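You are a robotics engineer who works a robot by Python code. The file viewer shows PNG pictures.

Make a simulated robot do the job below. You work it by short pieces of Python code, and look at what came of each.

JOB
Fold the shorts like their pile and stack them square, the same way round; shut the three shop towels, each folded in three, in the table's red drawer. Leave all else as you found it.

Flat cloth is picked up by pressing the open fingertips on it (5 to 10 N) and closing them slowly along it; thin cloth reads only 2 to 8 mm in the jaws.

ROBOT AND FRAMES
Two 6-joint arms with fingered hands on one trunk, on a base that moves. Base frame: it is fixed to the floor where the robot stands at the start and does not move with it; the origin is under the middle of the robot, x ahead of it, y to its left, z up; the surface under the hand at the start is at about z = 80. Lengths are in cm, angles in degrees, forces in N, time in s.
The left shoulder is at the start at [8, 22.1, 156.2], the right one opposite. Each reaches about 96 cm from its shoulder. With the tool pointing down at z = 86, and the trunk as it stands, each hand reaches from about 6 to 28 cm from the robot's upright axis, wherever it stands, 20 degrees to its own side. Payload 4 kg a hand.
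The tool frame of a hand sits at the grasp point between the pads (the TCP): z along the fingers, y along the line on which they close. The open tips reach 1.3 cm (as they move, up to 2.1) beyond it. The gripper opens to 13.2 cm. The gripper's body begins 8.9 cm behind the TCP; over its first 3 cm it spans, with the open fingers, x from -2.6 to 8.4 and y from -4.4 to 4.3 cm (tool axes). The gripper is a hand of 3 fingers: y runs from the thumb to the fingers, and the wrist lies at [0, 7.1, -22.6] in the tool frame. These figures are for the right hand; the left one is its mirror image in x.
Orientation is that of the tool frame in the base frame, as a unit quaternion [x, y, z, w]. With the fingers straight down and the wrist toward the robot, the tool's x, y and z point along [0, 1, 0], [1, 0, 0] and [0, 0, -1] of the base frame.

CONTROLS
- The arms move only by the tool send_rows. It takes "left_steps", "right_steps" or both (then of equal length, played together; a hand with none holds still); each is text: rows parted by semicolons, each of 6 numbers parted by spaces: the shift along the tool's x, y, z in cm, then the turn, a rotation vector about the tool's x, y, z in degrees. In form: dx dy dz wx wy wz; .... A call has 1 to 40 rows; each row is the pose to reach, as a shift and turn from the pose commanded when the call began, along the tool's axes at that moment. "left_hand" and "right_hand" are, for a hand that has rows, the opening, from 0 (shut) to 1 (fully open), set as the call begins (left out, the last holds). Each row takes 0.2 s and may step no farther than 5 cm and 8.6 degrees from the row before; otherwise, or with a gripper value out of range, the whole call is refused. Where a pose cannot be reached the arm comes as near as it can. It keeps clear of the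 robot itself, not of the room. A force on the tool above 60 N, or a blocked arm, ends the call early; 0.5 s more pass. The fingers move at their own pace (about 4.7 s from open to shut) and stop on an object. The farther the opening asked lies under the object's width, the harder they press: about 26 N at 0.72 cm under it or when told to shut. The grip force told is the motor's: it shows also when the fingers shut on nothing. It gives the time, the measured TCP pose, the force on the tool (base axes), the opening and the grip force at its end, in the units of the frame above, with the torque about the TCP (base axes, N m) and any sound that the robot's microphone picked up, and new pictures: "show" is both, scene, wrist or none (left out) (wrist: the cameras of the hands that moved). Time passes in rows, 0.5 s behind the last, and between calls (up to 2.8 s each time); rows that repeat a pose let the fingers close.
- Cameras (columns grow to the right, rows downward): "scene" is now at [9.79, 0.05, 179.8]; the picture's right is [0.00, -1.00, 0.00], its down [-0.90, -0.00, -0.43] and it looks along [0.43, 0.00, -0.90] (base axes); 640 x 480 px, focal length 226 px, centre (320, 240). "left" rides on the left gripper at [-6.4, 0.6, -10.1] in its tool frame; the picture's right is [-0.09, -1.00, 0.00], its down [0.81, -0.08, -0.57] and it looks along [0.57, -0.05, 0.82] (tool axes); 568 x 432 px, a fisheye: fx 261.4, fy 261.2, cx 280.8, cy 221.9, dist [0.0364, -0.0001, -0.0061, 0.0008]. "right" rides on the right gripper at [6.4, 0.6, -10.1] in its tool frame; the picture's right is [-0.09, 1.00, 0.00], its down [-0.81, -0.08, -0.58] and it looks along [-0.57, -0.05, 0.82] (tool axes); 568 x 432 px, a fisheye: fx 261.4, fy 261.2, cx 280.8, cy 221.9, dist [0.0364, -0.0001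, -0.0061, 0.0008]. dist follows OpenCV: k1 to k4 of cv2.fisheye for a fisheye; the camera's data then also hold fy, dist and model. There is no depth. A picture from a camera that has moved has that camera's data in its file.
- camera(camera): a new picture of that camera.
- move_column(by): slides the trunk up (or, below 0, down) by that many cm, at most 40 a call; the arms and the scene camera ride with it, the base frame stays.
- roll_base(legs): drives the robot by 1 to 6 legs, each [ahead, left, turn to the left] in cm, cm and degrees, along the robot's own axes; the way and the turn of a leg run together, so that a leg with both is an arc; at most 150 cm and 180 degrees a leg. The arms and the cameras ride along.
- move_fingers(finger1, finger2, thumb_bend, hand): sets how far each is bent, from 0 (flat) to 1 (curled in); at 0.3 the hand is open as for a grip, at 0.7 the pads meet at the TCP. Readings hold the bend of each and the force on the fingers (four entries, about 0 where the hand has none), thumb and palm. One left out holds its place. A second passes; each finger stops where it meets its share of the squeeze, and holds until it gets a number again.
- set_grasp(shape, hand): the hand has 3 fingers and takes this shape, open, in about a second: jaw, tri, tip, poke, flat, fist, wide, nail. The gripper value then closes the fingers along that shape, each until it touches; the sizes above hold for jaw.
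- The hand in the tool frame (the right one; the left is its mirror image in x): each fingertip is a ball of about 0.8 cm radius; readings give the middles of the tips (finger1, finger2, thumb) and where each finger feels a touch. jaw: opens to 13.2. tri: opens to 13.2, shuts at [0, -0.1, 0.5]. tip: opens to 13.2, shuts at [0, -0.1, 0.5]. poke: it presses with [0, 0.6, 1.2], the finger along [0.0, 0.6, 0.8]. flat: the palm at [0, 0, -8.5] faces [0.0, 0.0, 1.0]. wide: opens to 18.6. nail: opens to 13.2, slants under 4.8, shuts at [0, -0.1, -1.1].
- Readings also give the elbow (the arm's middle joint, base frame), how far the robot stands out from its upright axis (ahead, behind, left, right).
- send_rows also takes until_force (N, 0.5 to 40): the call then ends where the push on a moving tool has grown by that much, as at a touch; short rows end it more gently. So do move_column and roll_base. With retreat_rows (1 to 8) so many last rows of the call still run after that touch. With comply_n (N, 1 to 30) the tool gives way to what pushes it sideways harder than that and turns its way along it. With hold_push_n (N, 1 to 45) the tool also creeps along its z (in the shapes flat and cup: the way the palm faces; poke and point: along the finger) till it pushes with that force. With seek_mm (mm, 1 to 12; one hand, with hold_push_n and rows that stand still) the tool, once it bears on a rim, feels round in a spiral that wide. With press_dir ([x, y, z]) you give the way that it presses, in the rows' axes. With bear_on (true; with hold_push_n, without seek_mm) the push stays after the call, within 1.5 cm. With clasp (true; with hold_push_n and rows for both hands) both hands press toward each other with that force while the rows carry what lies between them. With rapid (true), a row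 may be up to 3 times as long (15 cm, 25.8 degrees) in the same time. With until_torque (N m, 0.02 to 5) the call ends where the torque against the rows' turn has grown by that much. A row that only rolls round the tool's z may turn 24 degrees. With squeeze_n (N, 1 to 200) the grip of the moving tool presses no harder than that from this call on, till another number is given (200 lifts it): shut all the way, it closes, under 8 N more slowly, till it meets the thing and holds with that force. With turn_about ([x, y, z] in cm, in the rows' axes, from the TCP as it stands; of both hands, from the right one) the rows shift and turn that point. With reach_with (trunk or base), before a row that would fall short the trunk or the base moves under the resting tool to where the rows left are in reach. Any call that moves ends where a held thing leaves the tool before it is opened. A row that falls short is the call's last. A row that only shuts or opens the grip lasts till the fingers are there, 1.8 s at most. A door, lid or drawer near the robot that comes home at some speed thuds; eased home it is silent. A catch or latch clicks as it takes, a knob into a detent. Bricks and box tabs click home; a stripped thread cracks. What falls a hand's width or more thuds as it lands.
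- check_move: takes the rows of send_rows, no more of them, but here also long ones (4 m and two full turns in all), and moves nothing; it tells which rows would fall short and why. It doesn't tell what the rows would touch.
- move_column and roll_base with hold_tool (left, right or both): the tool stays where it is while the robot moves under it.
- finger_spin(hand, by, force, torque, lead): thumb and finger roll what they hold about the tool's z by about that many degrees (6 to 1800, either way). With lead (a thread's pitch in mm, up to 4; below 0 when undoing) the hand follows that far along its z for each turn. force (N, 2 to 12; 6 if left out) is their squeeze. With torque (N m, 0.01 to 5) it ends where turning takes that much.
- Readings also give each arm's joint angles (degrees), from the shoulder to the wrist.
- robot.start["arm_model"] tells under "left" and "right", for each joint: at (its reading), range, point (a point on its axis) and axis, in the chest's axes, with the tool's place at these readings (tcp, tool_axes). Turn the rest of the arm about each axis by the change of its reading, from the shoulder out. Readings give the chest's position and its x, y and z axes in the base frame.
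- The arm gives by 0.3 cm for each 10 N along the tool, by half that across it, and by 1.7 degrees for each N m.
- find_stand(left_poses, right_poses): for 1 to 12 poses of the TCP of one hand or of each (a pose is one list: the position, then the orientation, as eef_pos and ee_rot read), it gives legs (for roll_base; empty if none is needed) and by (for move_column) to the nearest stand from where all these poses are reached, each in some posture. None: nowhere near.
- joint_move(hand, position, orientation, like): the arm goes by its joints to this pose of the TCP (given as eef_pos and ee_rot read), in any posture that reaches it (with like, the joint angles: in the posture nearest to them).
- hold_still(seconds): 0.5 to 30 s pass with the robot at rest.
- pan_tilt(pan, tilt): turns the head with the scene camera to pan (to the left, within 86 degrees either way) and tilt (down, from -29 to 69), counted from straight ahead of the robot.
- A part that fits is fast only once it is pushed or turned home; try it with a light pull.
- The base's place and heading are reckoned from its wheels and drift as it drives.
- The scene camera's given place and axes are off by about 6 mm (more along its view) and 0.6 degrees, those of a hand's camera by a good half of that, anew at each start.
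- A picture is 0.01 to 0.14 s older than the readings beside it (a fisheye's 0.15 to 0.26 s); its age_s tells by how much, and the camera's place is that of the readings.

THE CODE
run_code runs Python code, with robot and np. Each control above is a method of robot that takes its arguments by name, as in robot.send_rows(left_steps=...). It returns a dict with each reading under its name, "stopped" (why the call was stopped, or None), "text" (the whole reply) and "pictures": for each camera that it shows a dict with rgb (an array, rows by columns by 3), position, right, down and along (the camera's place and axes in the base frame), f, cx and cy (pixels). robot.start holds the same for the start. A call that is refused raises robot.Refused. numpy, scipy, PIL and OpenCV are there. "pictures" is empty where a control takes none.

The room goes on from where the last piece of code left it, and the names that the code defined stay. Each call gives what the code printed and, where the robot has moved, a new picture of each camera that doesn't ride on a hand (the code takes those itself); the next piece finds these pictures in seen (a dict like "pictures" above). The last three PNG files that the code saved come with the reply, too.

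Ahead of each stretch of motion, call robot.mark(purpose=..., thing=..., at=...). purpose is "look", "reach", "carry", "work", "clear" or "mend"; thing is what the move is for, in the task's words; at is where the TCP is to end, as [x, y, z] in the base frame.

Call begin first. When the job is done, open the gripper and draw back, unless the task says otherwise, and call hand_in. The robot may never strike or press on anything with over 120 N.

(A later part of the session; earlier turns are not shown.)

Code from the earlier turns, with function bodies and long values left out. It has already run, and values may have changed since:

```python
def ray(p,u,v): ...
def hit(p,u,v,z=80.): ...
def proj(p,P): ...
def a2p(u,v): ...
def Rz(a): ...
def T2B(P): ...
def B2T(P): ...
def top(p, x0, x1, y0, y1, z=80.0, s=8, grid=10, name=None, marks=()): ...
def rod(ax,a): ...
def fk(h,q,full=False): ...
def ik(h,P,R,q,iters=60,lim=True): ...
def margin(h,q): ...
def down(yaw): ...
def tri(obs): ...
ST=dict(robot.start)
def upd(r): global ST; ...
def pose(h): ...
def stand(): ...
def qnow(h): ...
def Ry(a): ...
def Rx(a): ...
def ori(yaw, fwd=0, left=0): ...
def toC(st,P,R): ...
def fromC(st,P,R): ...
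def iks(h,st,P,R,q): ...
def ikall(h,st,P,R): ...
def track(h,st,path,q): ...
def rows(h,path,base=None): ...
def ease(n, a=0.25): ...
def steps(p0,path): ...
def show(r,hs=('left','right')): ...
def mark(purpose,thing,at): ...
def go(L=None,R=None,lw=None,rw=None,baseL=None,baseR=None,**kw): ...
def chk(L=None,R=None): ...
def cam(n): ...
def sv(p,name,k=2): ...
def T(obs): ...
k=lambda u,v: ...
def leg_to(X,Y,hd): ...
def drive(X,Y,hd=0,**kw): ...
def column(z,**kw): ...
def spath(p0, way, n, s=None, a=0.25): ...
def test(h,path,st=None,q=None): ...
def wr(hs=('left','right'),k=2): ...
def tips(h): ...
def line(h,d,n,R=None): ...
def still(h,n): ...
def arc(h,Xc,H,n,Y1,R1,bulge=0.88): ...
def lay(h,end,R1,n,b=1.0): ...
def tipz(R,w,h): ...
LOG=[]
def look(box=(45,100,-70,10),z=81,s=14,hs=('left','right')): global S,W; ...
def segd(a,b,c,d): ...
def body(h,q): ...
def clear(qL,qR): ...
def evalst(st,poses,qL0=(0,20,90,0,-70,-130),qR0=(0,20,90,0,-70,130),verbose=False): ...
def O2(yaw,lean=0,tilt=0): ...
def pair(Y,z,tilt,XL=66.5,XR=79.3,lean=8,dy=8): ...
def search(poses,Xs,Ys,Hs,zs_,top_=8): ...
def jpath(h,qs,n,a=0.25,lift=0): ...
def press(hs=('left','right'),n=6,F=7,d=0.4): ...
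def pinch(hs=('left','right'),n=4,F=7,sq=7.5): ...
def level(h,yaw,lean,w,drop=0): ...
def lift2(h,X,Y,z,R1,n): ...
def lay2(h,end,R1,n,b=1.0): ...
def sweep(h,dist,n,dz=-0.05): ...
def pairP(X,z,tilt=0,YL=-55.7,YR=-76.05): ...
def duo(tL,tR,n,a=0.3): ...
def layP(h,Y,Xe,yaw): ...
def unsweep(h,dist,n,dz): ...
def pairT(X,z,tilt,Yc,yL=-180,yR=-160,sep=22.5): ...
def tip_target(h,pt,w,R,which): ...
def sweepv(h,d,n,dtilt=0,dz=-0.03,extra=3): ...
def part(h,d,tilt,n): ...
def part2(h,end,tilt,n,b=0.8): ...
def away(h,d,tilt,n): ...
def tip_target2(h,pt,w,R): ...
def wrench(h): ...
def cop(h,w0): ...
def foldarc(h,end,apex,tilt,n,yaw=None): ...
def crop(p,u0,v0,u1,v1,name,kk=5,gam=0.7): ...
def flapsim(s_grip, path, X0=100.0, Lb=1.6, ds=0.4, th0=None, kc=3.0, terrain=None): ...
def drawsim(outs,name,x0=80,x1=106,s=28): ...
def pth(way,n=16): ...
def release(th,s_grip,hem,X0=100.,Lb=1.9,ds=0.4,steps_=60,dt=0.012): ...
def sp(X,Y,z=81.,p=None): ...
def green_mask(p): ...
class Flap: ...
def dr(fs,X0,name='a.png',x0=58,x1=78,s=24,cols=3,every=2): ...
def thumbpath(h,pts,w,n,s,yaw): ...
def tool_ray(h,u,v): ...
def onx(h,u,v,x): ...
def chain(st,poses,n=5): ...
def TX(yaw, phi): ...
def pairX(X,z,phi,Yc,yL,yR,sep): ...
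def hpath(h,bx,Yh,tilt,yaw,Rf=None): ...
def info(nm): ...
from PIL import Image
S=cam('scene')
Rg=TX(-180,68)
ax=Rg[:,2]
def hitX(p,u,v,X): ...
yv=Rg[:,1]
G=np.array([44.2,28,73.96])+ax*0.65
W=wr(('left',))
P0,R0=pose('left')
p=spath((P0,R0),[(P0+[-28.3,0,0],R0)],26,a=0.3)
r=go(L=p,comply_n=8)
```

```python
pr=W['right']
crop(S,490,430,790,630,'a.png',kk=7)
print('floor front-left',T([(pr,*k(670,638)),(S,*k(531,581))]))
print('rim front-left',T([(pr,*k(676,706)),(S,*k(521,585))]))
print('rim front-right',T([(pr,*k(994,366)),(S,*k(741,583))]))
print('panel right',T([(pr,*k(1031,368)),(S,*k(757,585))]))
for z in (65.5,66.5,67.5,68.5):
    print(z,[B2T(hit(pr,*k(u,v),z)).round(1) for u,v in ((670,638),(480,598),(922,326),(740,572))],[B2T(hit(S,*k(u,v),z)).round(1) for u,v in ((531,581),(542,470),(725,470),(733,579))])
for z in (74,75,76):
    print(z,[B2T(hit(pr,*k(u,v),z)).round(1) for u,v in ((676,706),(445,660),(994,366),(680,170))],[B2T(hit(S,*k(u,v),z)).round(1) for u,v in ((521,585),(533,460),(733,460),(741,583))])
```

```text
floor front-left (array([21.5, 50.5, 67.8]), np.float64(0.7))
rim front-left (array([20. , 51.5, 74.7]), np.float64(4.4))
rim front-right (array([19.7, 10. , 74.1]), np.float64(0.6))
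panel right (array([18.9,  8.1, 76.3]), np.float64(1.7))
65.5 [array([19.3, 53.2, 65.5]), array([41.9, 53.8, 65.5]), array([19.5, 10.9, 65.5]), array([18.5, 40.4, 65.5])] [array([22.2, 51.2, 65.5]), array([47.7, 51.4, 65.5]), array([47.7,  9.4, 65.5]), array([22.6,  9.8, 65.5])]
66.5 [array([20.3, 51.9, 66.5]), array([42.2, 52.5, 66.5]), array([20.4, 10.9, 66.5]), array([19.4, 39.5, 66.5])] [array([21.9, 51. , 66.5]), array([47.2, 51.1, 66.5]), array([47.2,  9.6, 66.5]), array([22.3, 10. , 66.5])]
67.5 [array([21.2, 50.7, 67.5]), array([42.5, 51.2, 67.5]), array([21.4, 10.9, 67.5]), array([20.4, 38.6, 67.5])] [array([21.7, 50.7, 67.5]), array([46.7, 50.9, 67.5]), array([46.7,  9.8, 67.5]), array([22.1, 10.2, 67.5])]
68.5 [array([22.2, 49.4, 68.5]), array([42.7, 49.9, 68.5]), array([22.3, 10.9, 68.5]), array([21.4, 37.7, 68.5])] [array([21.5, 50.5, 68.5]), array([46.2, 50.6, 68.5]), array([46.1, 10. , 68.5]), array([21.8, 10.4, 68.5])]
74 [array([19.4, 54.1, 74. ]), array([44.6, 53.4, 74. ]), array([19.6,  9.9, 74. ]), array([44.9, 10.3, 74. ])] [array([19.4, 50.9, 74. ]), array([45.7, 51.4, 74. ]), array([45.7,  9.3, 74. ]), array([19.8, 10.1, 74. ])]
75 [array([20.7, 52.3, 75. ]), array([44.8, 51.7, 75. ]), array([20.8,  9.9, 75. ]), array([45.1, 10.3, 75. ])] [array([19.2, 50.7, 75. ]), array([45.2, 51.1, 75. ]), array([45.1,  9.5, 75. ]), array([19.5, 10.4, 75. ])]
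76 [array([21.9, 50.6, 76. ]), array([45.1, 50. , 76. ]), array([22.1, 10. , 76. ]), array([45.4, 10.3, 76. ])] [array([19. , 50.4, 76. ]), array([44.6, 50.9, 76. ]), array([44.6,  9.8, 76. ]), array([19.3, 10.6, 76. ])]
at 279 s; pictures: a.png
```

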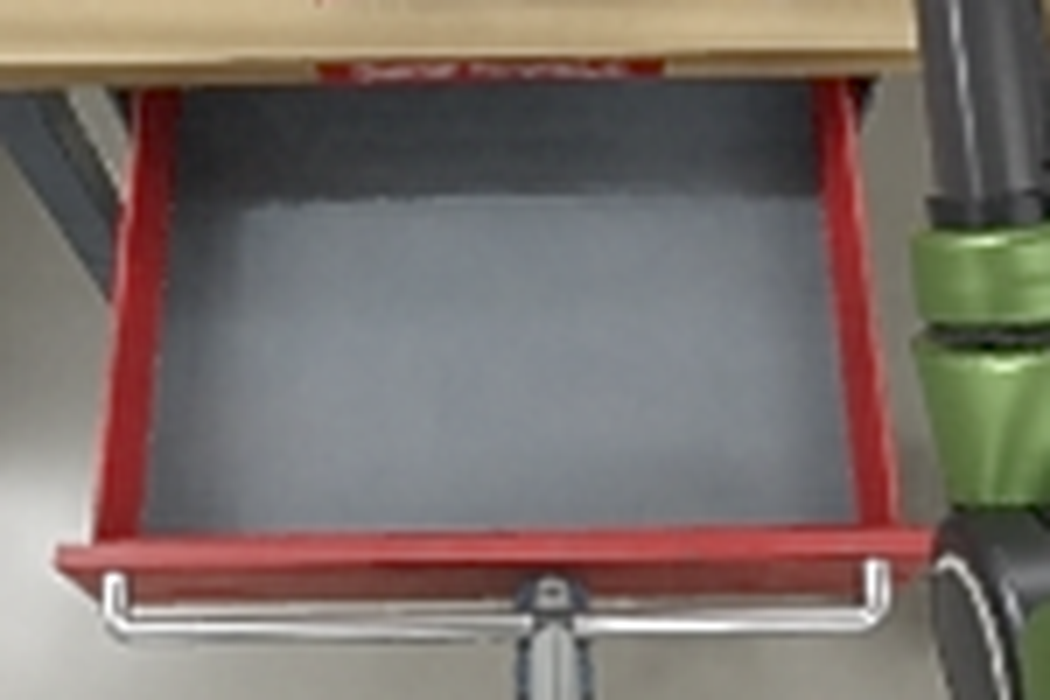

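```python
for nm,u,v,z in (('hem R',479,173,80.4),('belly R',452,200,81.2),('far R',218,123,80.8),('top hem R',268,177,81.8),('hem L',388,631,80.4),('belly mid',430,340,81.3),('belly mid2',446,250,81.3)):
    print(nm,B2T(hit(pr,*k(u,v),z)).round(1))
def gpose(h,thumb,w,yaw,tilt,z):
    R=TX(yaw,tilt); P=tip_target(h,thumb,w,R,'thumb'); P[2]=z; return P,R
P0,R0=pose('left')
tL=gpose('left',(54.7,38.3),3.7,-180,3,85.5); tR=gpose('right',(56.0,18.2),3.9,-152,3,85.5)
print(tL[0],tR[0])
way=[(P0+[-1.9,0,1.2],TX(-180,60)),(P0+[-3.0,0.5,5.5],TX(-180,48)),(P0+[1.5,2.5,11.5],TX(-180,34)),(np.array([40,36,88.]),TX(-180,12)),tL]
pL=[(P0,R0)]*3+spath((P0,R0),way,27,a=0.2)
test('left',pL)
pR=[pose('right')]*18+spath(pose('right'),[tR],12)
test('right',pR); chk(pL,pR)
qL,_=track('left',stand(),pL,qnow('left')); qR,_=track('right',stand(),pR,qnow('right'))
print('clear',min(clear(a,b) for a,b in zip(qL,qR)))
bar=np.array([15.95,73.96])
for P,R in pL[2:14]:
    t=P+tipz(R,3.7,'left'); print(P.round(1),'finger',t[0][[0,2]].round(1),'d %.1f'%(np.linalg.norm(t[0][[0,2]]-bar)-1.5),'thumb',t[2][[0,2]].round(1),'d %.1f'%(np.linalg.norm(t[2][[0,2]]-bar)-1.5))
```

```text
hem R [52.8 13.2 80.4]
belly R [53.2 14.2 81.2]
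far R [62.8 13.9 80.8]
top hem R [59.7 15.2 81.8]
hem L [50.5 40.7 80.4]
belly mid [52.4 19.5 81.3]
belly mid2 [52.9 15.9 81.3]
[51.98171915 38.3        85.5       ] [53.51172672 16.87696163 85.5       ]
left err 0.02 margin 1 |j5|min 66 dq 9 end [ -15.   15.   96.  -11.  -69. -164.] steps [2.7 4.8]
right err 0.01 margin 9 |j5|min 70 dq 1 end [ -8.  17.  93.  15. -70. 160.] steps [0.7 0.4]
left hand would fall short: row 8 (row 8: joint 1 at its end (1 is at the shoulder); short by 0.8 cm and 2.0 degrees; another posture of the arm reaches the last pose; with reach_with the robot looks for a place from which the rows are in reach)
clear 11.668886927596038
[17.1 28.  73.6] finger [16.6 70.9] d 1.6 thumb [18.5 75.9] d 1.8
[17.  28.  73.7] finger [16.4 71. ] d 1.5 thumb [18.4 76. ] d 1.7
[16.5 28.  73.8] finger [15.9 71.2] d 1.3 thumb [18.  76.1] d 1.5
[15.8 28.  74.2] finger [15.1 71.6] d 1.0 thumb [17.4 76.4] d 1.4
[15.2 28.  74.9] finger [14.3 72.4] d 0.8 thumb [16.9 77. ] d 1.7
[14.6 28.1 76.2] finger [13.5 73.7] d 0.9 thumb [16.5 78.2] d 2.8
[14.2 28.3 78.1] finger [12.9 75.7] d 2.0 thumb [16.2 79.9] d 4.5
[14.2 28.6 79.9] finger [12.8 77.6] d 3.4 thumb [16.4 81.5] d 6.1
[15.1 29.1 81.8] finger [13.5 79.7] d 4.7 thumb [17.4 83.3] d 8.0
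[16.6 29.7 83.6] finger [14.8 81.6] d 6.2 thumb [18.9 85. ] d 9.9
[18.2 30.3 84.9] finger [16.3 83. ] d 7.5 thumb [20.6 86.1] d 11.5
[19.8 30.9 85.5] finger [17.8 83.7] d 8.4 thumb [22.3 86.6] d 12.7
at 279 s; pictures: scene
```

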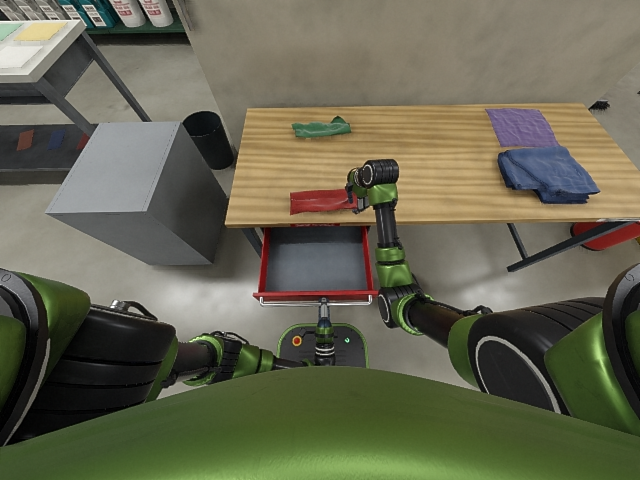

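```python
way=[(P0+[-1.5,-0.3,1.0],TX(-180,54)),(P0+[-1.9,-0.4,5.0],TX(-180,42)),(P0+[3.5,1.5,11.0],TX(-180,30)),(np.array([40,36,88.]),TX(-180,12)),tL]
pL=[(P0,R0)]*3+spath((P0,R0),way,27,a=0.2)
test('left',pL)
ok=True
for P,R in pL[2:12]:
    t=P+tipz(R,3.7,'left'); d1=np.linalg.norm(t[0][[0,2]]-bar)-1.5
    print(P.round(1),'finger',t[0][[0,2]].round(1),'d %.1f'%d1,'thumb',t[2][[0,2]].round(1))
    ok&=d1>0.5
txt=robot.check_move(left_steps=rows('left',pL),right_steps=rows('right',pR))['text']; print(txt[:300])
if ok and 'every row' in txt:
    mark('reach','red shop towel',tL[0])
    go(pL,pR,lw=3.7,rw=3.9)
    look(box=(15,70,0,65),z=81,s=14)
```

```text
left err 0.01 margin 3 |j5|min 67 dq 8 end [ -15.   15.   96.  -11.  -69. -164.] steps [2.6 5. ]
[17.1 28.  73.6] finger [16.6 70.9] d 1.6 thumb [18.5 75.9]
[17.  27.9 73.6] finger [16.5 71. ] d 1.5 thumb [18.5 75.9]
[16.7 27.9 73.7] finger [16.1 71.1] d 1.4 thumb [18.2 75.9]
[16.3 27.8 73.9] finger [15.4 71.3] d 1.2 thumb [17.9 76.1]
[15.8 27.7 74.3] finger [14.7 71.9] d 0.9 thumb [17.6 76.4]
[15.5 27.6 75.2] finger [14.2 72.8] d 0.6 thumb [17.5 77. ]
[15.3 27.6 77. ] finger [13.8 74.7] d 0.7 thumb [17.5 78.6]
[15.2 27.6 78.8] finger [13.6 76.6] d 2.1 thumb [17.5 80.3]
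[15.9 27.8 80.6] finger [14.2 78.5] d 3.4 thumb [18.3 81.9]
[17.5 28.4 82.4] finger [15.6 80.4] d 5.0 thumb [19.9 83.6]
every row is in reach
left fingertips at the last pose, as now bent (base frame): [[61.8, 19.3, 85.4], [60.9, 17.1, 85.4], [61.9, 18.0, 85.6]]
right fingertips at the last pose, as now bent (base frame): [[54.3, -4.1, 85.0], [53.9, -1.8, 85.0], [58.1, -2.4, 85.3]]
t 287.5 stopped None
  left [51.37 38.32 85.74] z [ 0.06  0.   -1.  ] yaw 180 F [-0.1 -0.  -0.1] w 3.73 g 0.1 q [ -16.   14.   98.  -12.  -70. -164.]
  right [53.45 16.86 85.6 ] z [ 0.05  0.02 -1.  ] yaw -152 F [0.2 0.5 0. ] w 3.81 g 0.1 q [ -8.  17.  94.  14. -70. 160.]
  stand [-9.100e+00  2.880e+01 -1.000e-01  1.341e+02]
LOG 64
at 287 s; pictures: scene, l.png, r.png, a.png
```

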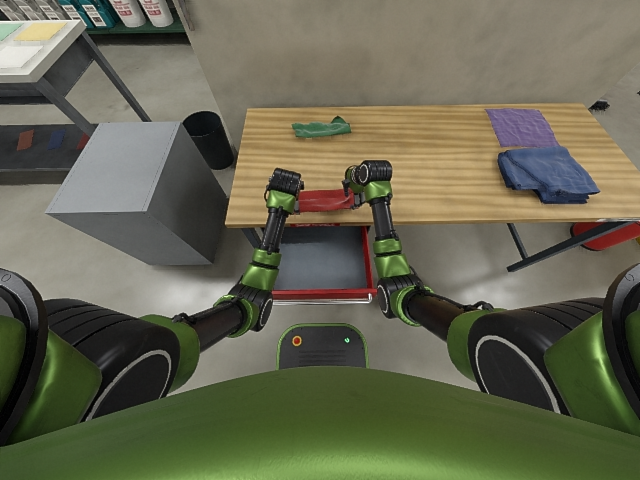

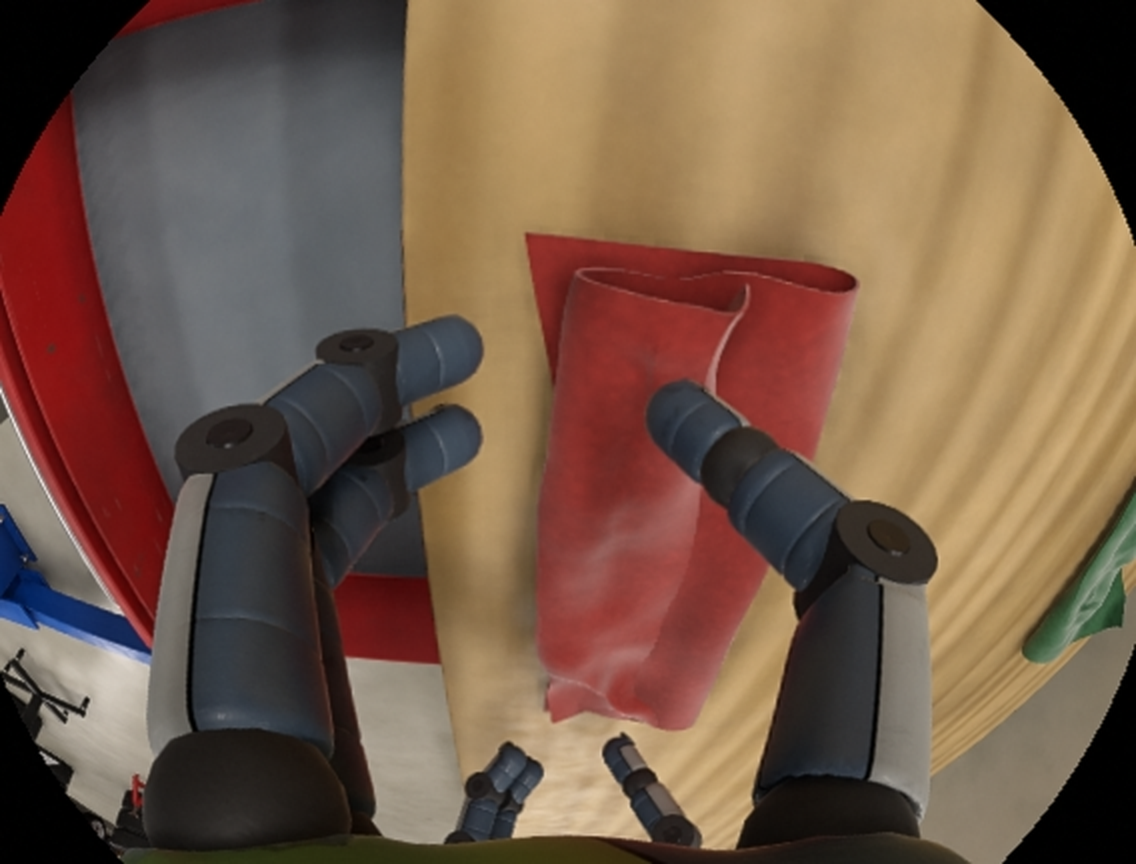

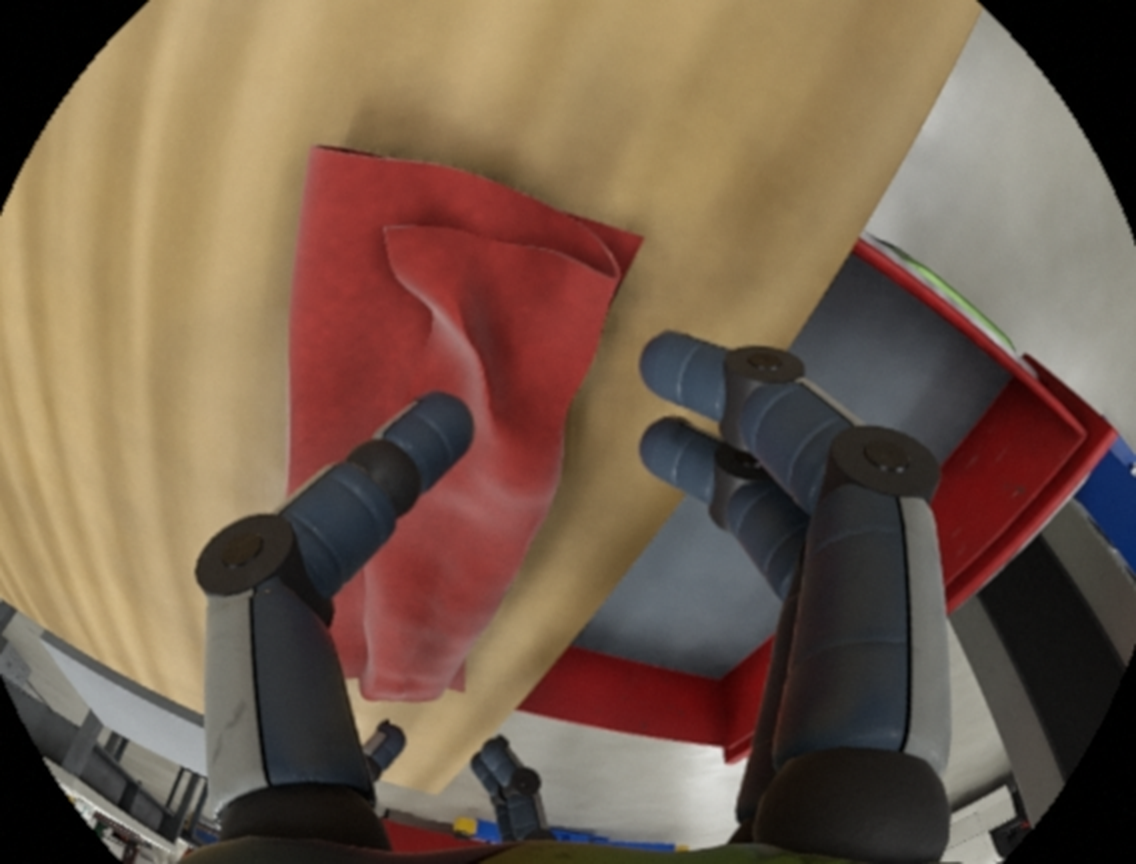

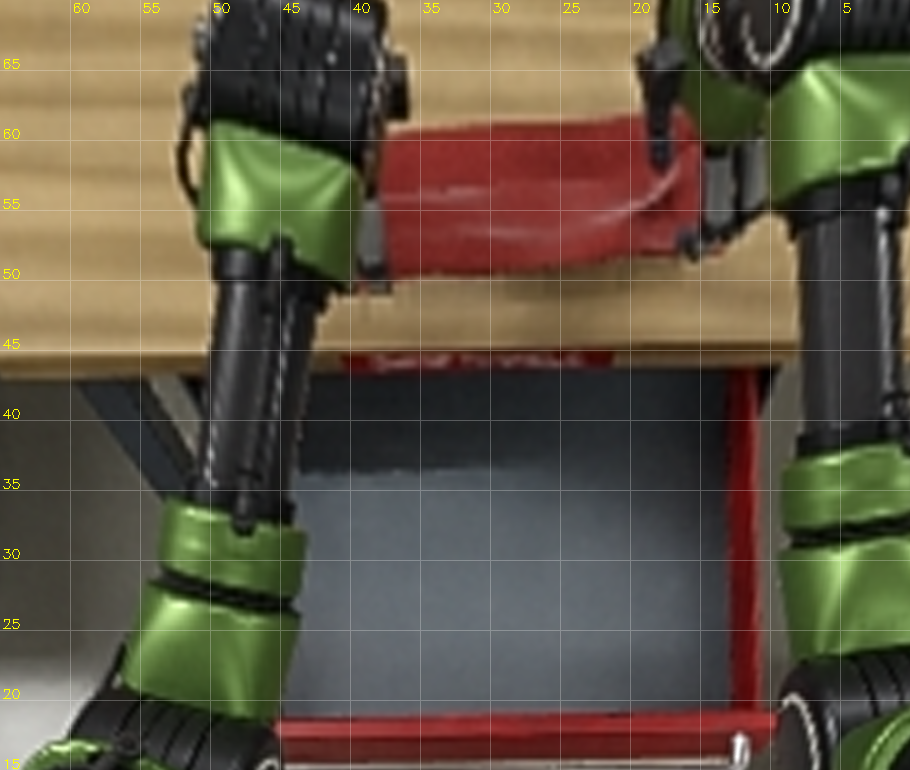

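```python
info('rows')
mL=[tL[0]+t for t in tipz(tL[1],3.7,'left')]; mR=[tR[0]+t for t in tipz(tR[1],3.9,'right')]
top(W['left'],44,66,28,46,z=81.0,s=36,grid=2,name='l.png',marks=mL)
top(W['right'],44,66,9,27,z=81.0,s=36,grid=2,name='r.png',marks=mR)
Wp=LOG[62][1]
print('hem L',B2T(hit(W['left'],*k(526,234),80.3)).round(1),'belly L',B2T(hit(W['left'],*k(575,273),81.3)).round(1),B2T(hit(W['left'],*k(553,390),81.3)).round(1))
print('hem R',T([(W['right'],*k(643,238)),(Wp['right'],*k(479,173))]),'belly R',T([(W['right'],*k(620,277)),(Wp['right'],*k(453,203))]),'tophem R',T([(W['right'],*k(384,227)),(Wp['right'],*k(268,177))]))
```

```text
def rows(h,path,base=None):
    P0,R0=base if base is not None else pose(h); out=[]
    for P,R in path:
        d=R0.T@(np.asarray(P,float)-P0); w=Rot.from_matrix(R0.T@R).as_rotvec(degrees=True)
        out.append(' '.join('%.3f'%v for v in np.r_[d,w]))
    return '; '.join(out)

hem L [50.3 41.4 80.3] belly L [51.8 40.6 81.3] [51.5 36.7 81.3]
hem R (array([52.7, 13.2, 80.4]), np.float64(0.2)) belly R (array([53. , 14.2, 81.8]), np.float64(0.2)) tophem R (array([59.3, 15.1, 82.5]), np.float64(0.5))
at 287 s; pictures: l.png, r.png
```

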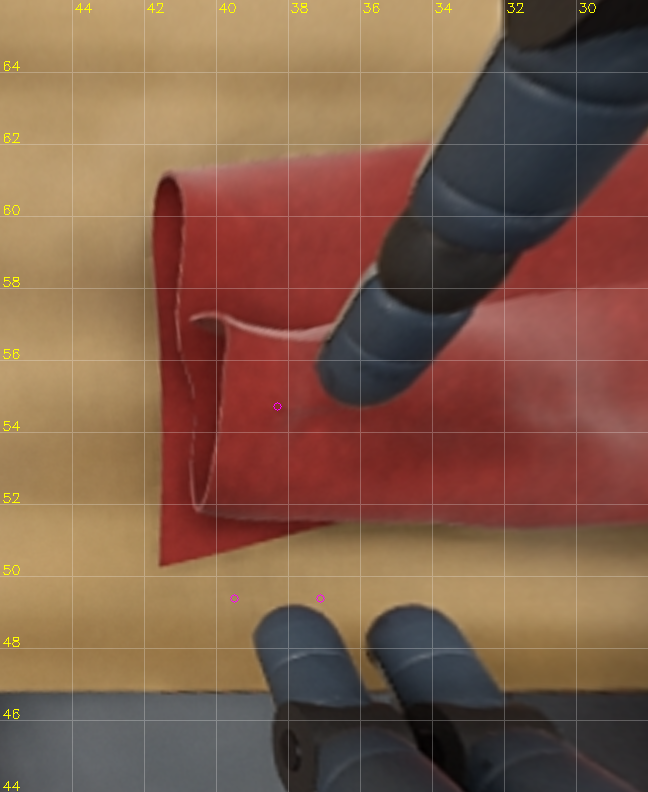

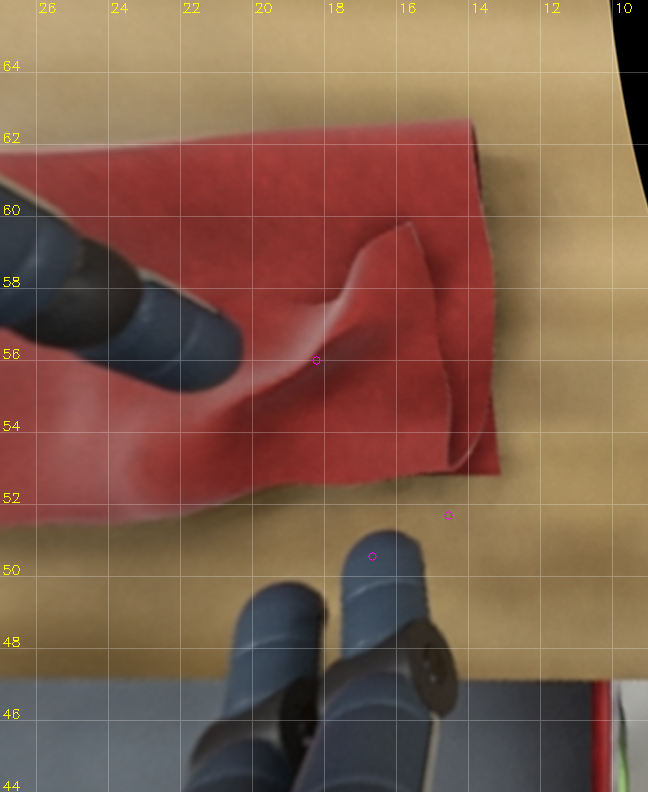

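```python
w0={h:wrench(h) for h in ('left','right')}
tL=gpose('left',(54.7,38.0),3.7,-180,2.5,82.3); tR=gpose('right',(55.9,18.1),3.85,-152,3,82.3)
mark('reach','red shop towel',tL[0]+[0,0,-0.7])
go(spath(pose('left'),[tL],5),spath(pose('right'),[tR],5))
press(n=5,F=6,d=0.6)
for h in ('left','right'): cop(h,w0[h]); print(tips(h).round(2), ST[h+'_finger forces'])
W=wr(('left','right'))
```

```text
t 288.9 stopped None
  left [51.96 38.   82.34] z [ 0.04  0.   -1.  ] yaw -180 F [-0.5 -0.3  0.2] w 3.73 g 0.0 q [ -16.   14.   92.  -12.  -66. -163.]
  right [53.47 16.86 82.29] z [ 0.05  0.02 -1.  ] yaw -152 F [ 0.8 -0.1  0. ] w 3.82 g 0.0 q [ -8.  16.  90.  15. -65. 158.]
  stand [-9.100e+00  2.880e+01 -1.000e-01  1.341e+02]
t 290.8 stopped None
  left [51.98 37.99 81.56] z [ 0.05  0.   -1.  ] yaw 180 F [-0.6  1.1  5.4] w 3.58 g 0.1 q [ -16.   14.   90.  -12.  -64. -163.]
  right [53.49 16.87 81.58] z [ 0.05  0.02 -1.  ] yaw -152 F [-1.   0.1  8.1] w 3.78 g 0.0 q [ -8.  16.  88.  15. -64. 158.]
  stand [-9.400e+00  2.890e+01 -1.000e-01  1.341e+02]
left F [-0.5  1.1  5.5] cop toward fingers (cm): -0.62
[[49.37 39.18 80.95]
 [49.44 36.83 80.93]
 [54.69 37.99 81.3 ]] [0.3, 1.2, 0.0, 0.0, 0.0, 0.1]
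right F [-1.2 -0.5  8.1] cop toward fingers (cm): 1.93
[[51.58 14.45 80.9 ]
 [50.57 16.61 80.95]
 [55.95 18.2  81.36]] [4.5, 3.5, 0.0, 0.0, 0.1, 0.1]
at 291 s; pictures: scene, l.png, r.png
```

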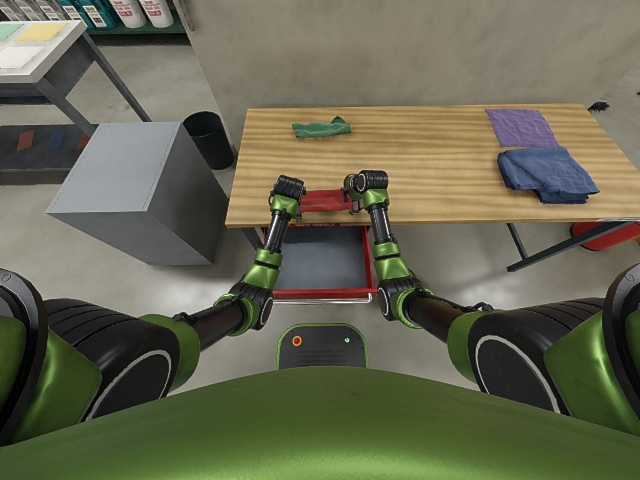

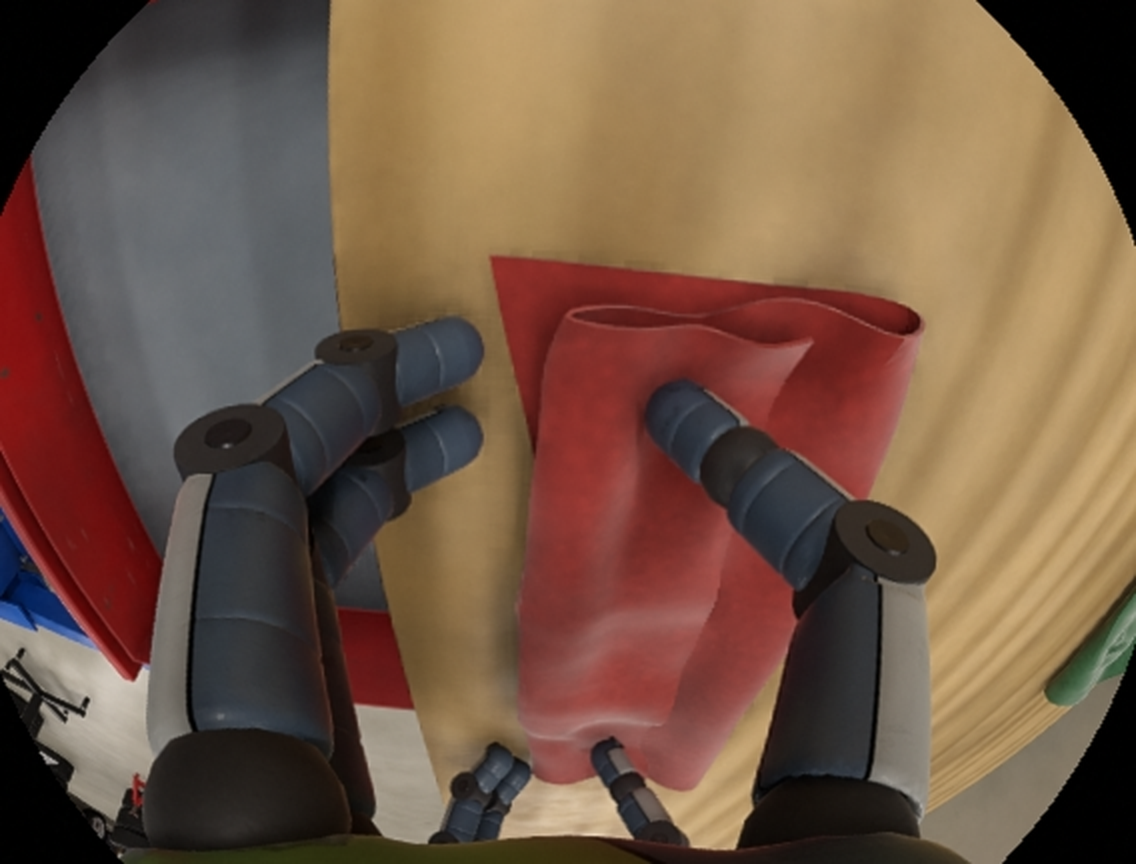

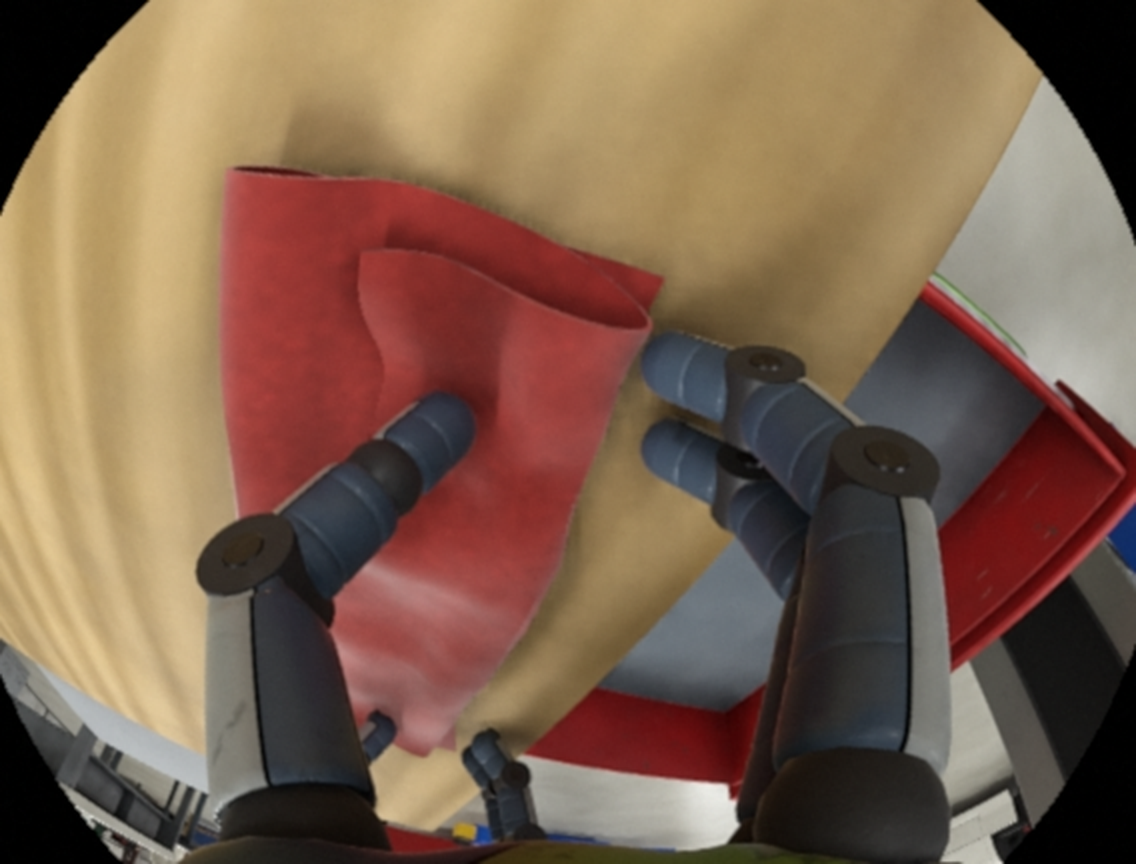

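```python
def edgeclose(h,yaw,n=6,extra=3,dh=0.21,wend=0.7,dz=-0.03):
    t0=tips(h)[2]; w=ST[h+'_gripper_width']; P0,R0=pose(h); out=[]
    th0=P0+tipz(R0,w,h)[2]
    for i in range(1,n+extra+1):
        wi=w-(w-wend)*min(1,i/n); tl=np.degrees(np.arcsin(dh/(max(wi,1.1)+1.65)))
        R=TX(yaw,tl); out.append((th0-tipz(R,wi,h)[2]+[0,0,dz],R))
    return out
pL=edgeclose('left',-180,dh=0.23); pR=edgeclose('right',-152,dh=0.2,dz=-0.09)
print([p[0].round(2) for p in pL[:7:3]],[p[0].round(2) for p in pR[:7:3]])
go(pL,pR,lw=0,rw=0,hold_push_n=7.5,squeeze_n=16)
for h in ('left','right'): cop(h,w0[h]); print(tips(h).round(2), ST[h+'_finger forces'])
W=wr(('left','right'))
```

```text
[array([52.22, 37.99, 81.53]), array([52.93, 37.99, 81.53]), array([53.4 , 37.99, 81.55])] [array([53.71, 17.01, 81.54]), array([54.39, 17.36, 81.54]), array([54.83, 17.6 , 81.55])]
t 293.2 stopped None
  left [53.33 37.99 81.47] z [ 0.08  0.   -1.  ] yaw 180 F [-0.9  0.2  3.3] w 0.22 g 16.2 q [ -16.   15.   89.  -13.  -61. -163.]
  right [54.83 17.52 81.57] z [ 0.07  0.04 -1.  ] yaw -152 F [-0.9 -0.5  5.8] w 0.0 g 16.1 q [ -8.  17.  86.  16. -62. 158.]
  stand [-9.300e+00  2.880e+01 -1.000e-01  1.341e+02]
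left F [-0.8  0.2  3.4] cop toward fingers (cm): 0.72
[[52.77 39.15 80.96]
 [52.55 36.77 80.92]
 [53.87 38.08 81.21]] [0.0, 0.0, 0.0, 0.1, 0.0, 0.0]
right F [-1.1 -1.   5.8] cop toward fingers (cm): -3.01
[[55.   16.26 80.9 ]
 [53.9  18.42 80.95]
 [56.21 18.21 81.19]] [0.0, 0.0, 0.0, 0.1, 0.0, 0.0]
at 293 s; pictures: scene, l.png, r.png
```

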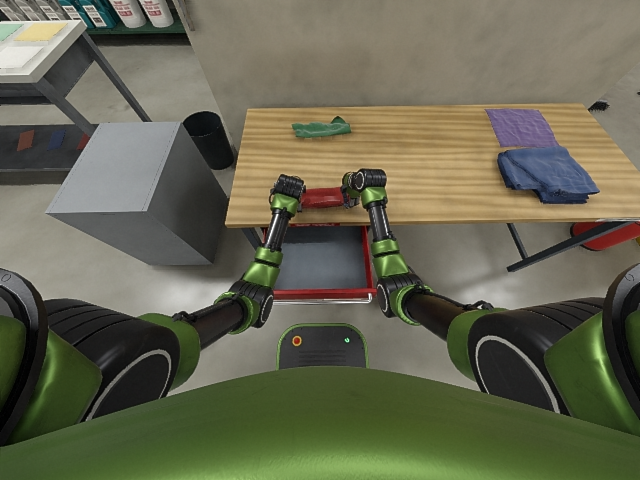

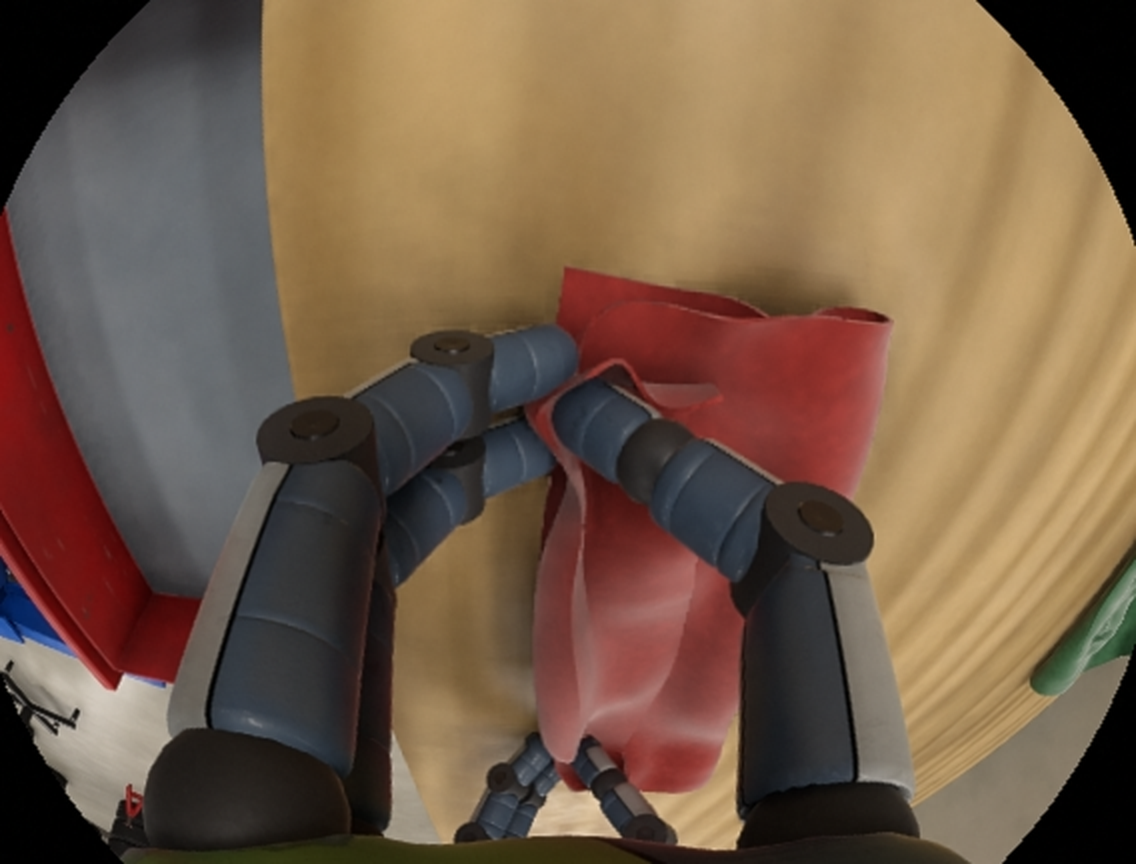

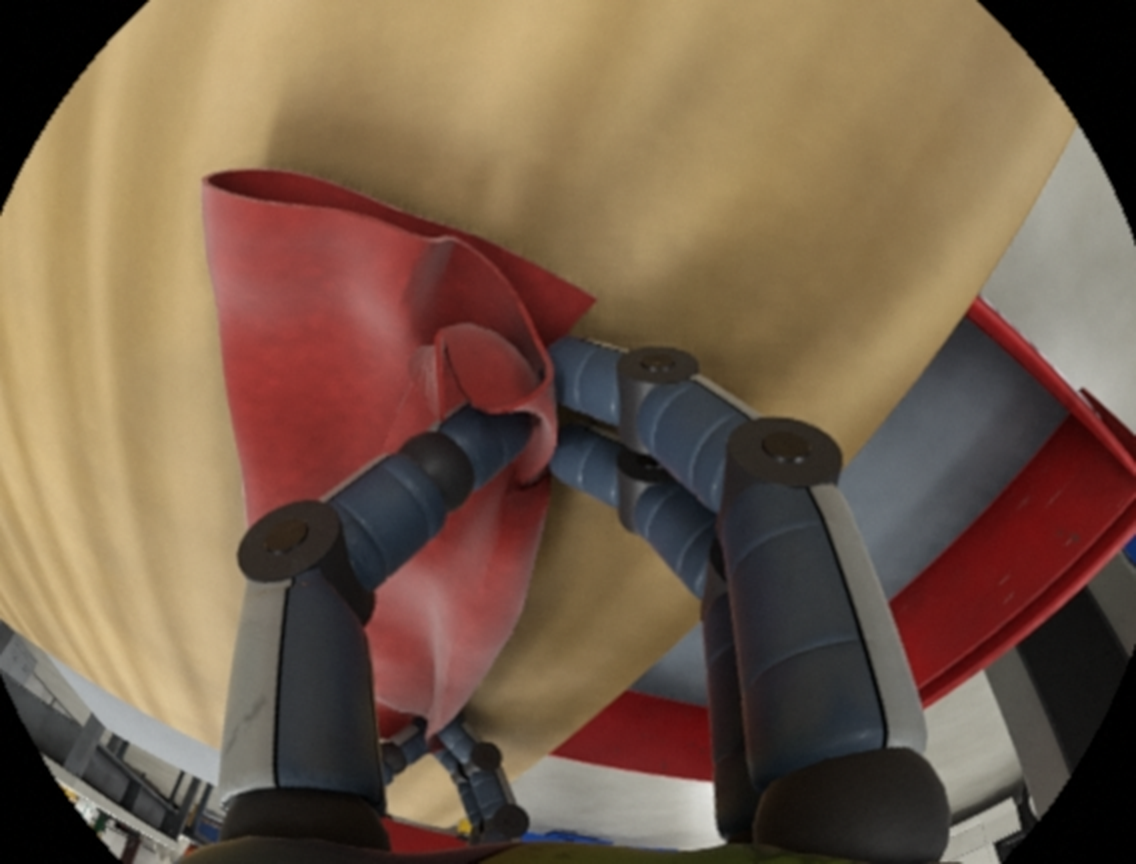

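```python
mark('carry','red shop towel',[41,38,69])
go(line('left',[-0.5,-0.15,3.0],5),line('right',[-0.7,0.15,3.0],5))
look(box=(35,70,5,50),z=82,s=20)
```

```text
t 295.0 stopped None
  left [52.86 37.89 84.32] z [ 0.08  0.   -1.  ] yaw 180 F [-0.7 -0.1 -0.8] w 0.18 g 15.8 q [ -16.   15.   94.  -12.  -66. -163.]
  right [54.11 17.73 84.27] z [ 0.06  0.04 -1.  ] yaw -152 F [ 0.3  0.  -1.1] w 0.11 g 15.4 q [ -8.  17.  91.  15. -66. 160.]
  stand [-9.100e+00  2.880e+01 -1.000e-01  1.341e+02]
LOG 65
at 295 s; pictures: scene, l.png, r.png, a.png
```

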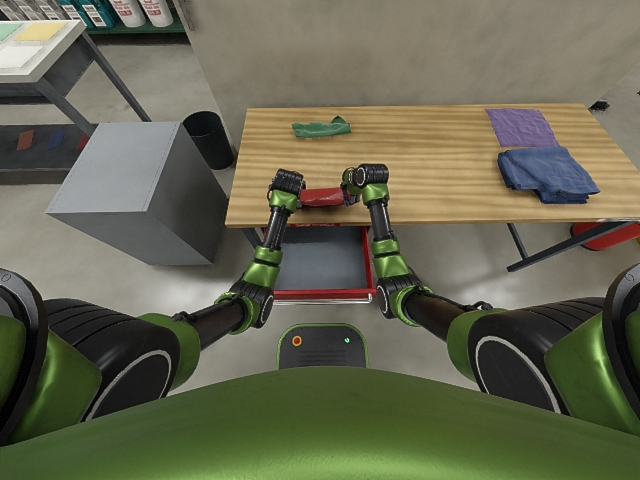

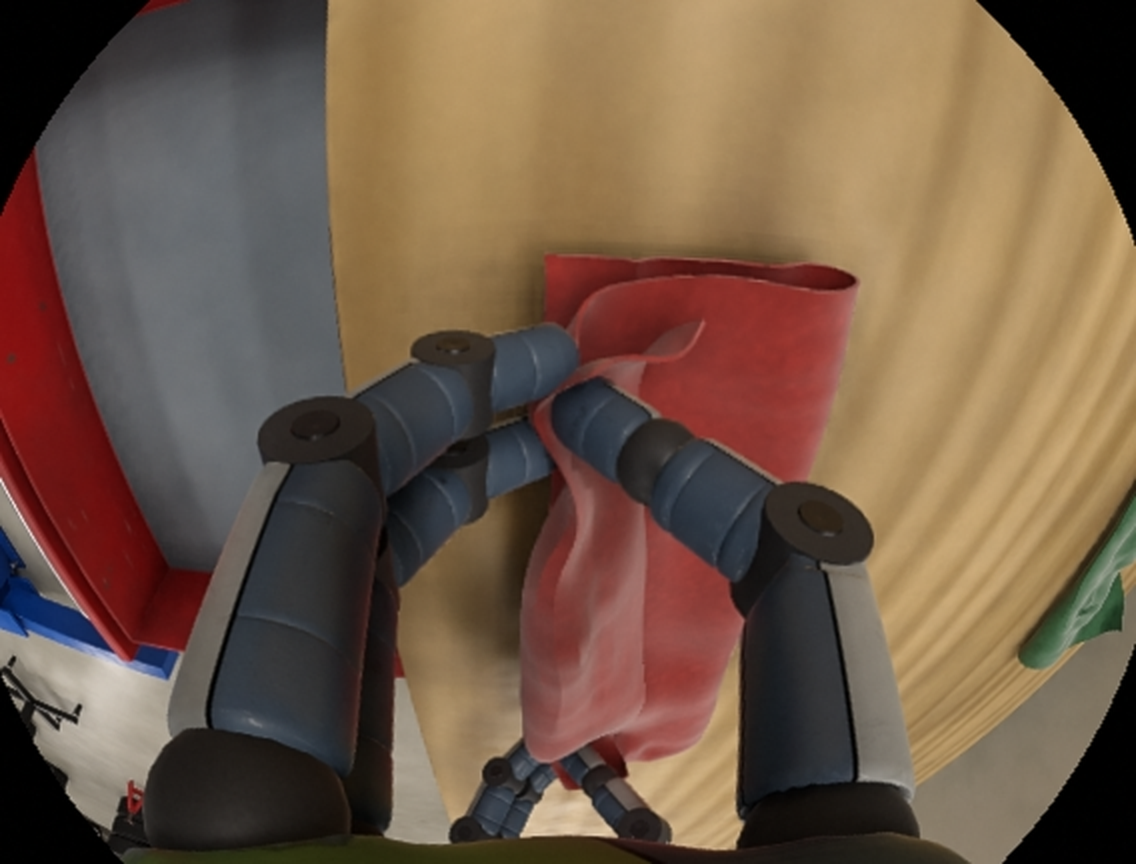

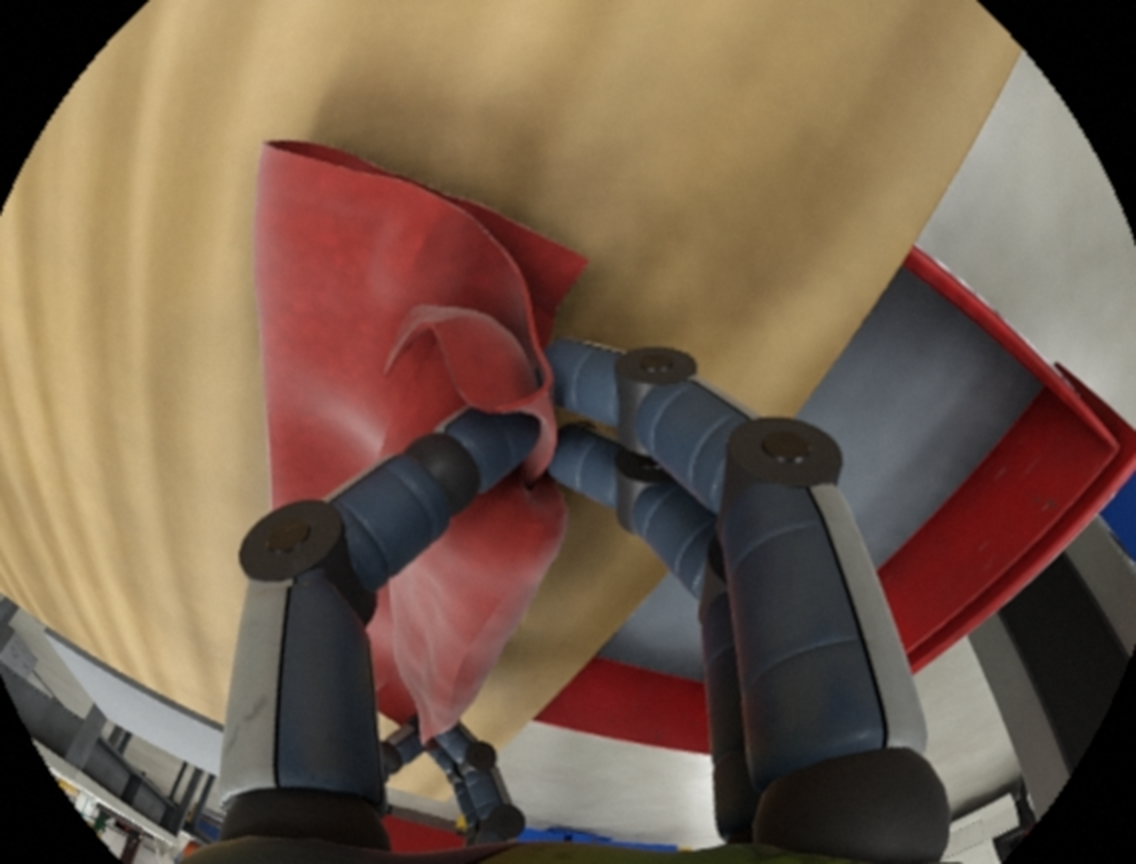

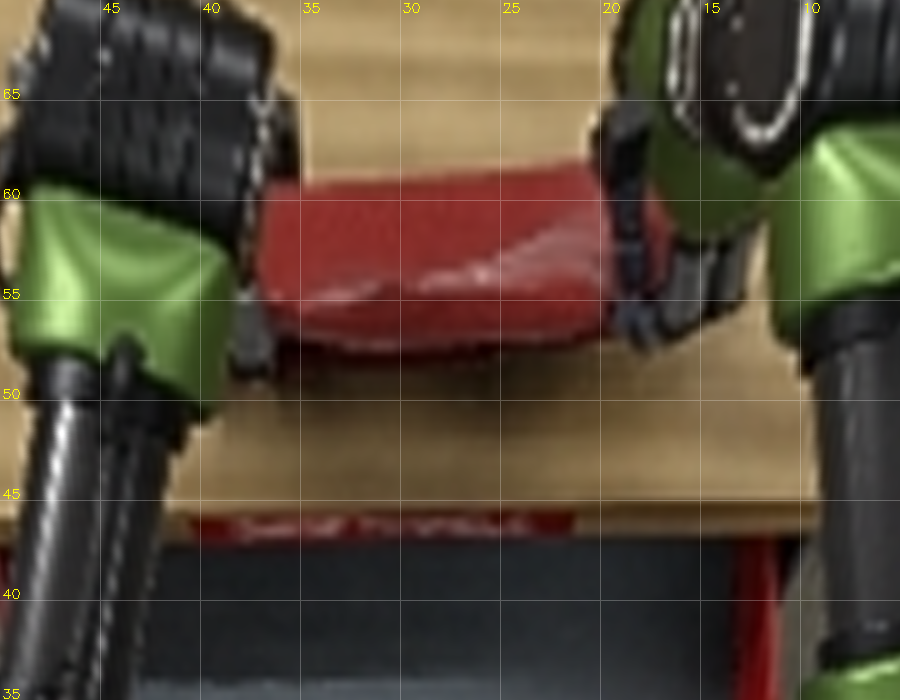

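```python
for z in (80.3,81,82,83):
    print(z,B2T(hit(W['left'],*k(546,255),z)).round(1),B2T(hit(W['right'],*k(586,261),z)).round(1),'far',B2T(hit(W['left'],*k(858,280),z)).round(1),B2T(hit(W['right'],*k(264,144),z)).round(1))
print('R corner',T([(W['right'],*k(586,261)),(W['left'],*k(566,788))]))
crop(W['left'],420,640,760,864,'l.png',kk=6); crop(W['right'],330,600,640,864,'r.png',kk=6); crop(S,570,350,750,430,'a.png',kk=11,gam=0.55)
```

```text
80.3 [52.4 40.7 80.3] [54.8 15.2 80.3] far [62.3 41.2 80.3] [64.7 15.1 80.3]
81 [52.4 40.9 81. ] [54.8 15.  81. ] far [61.7 41.4 81. ] [64.3 14.9 81. ]
82 [52.3 41.1 82. ] [54.9 14.7 82. ] far [61.  41.6 82. ] [63.7 14.6 82. ]
83 [52.2 41.4 83. ] [55.  14.4 83. ] far [60.2 41.8 83. ] [63.  14.4 83. ]
R corner (array([55.2, 14. , 84.8]), np.float64(1.1))
at 295 s; pictures: l.png, r.png, a.png
```

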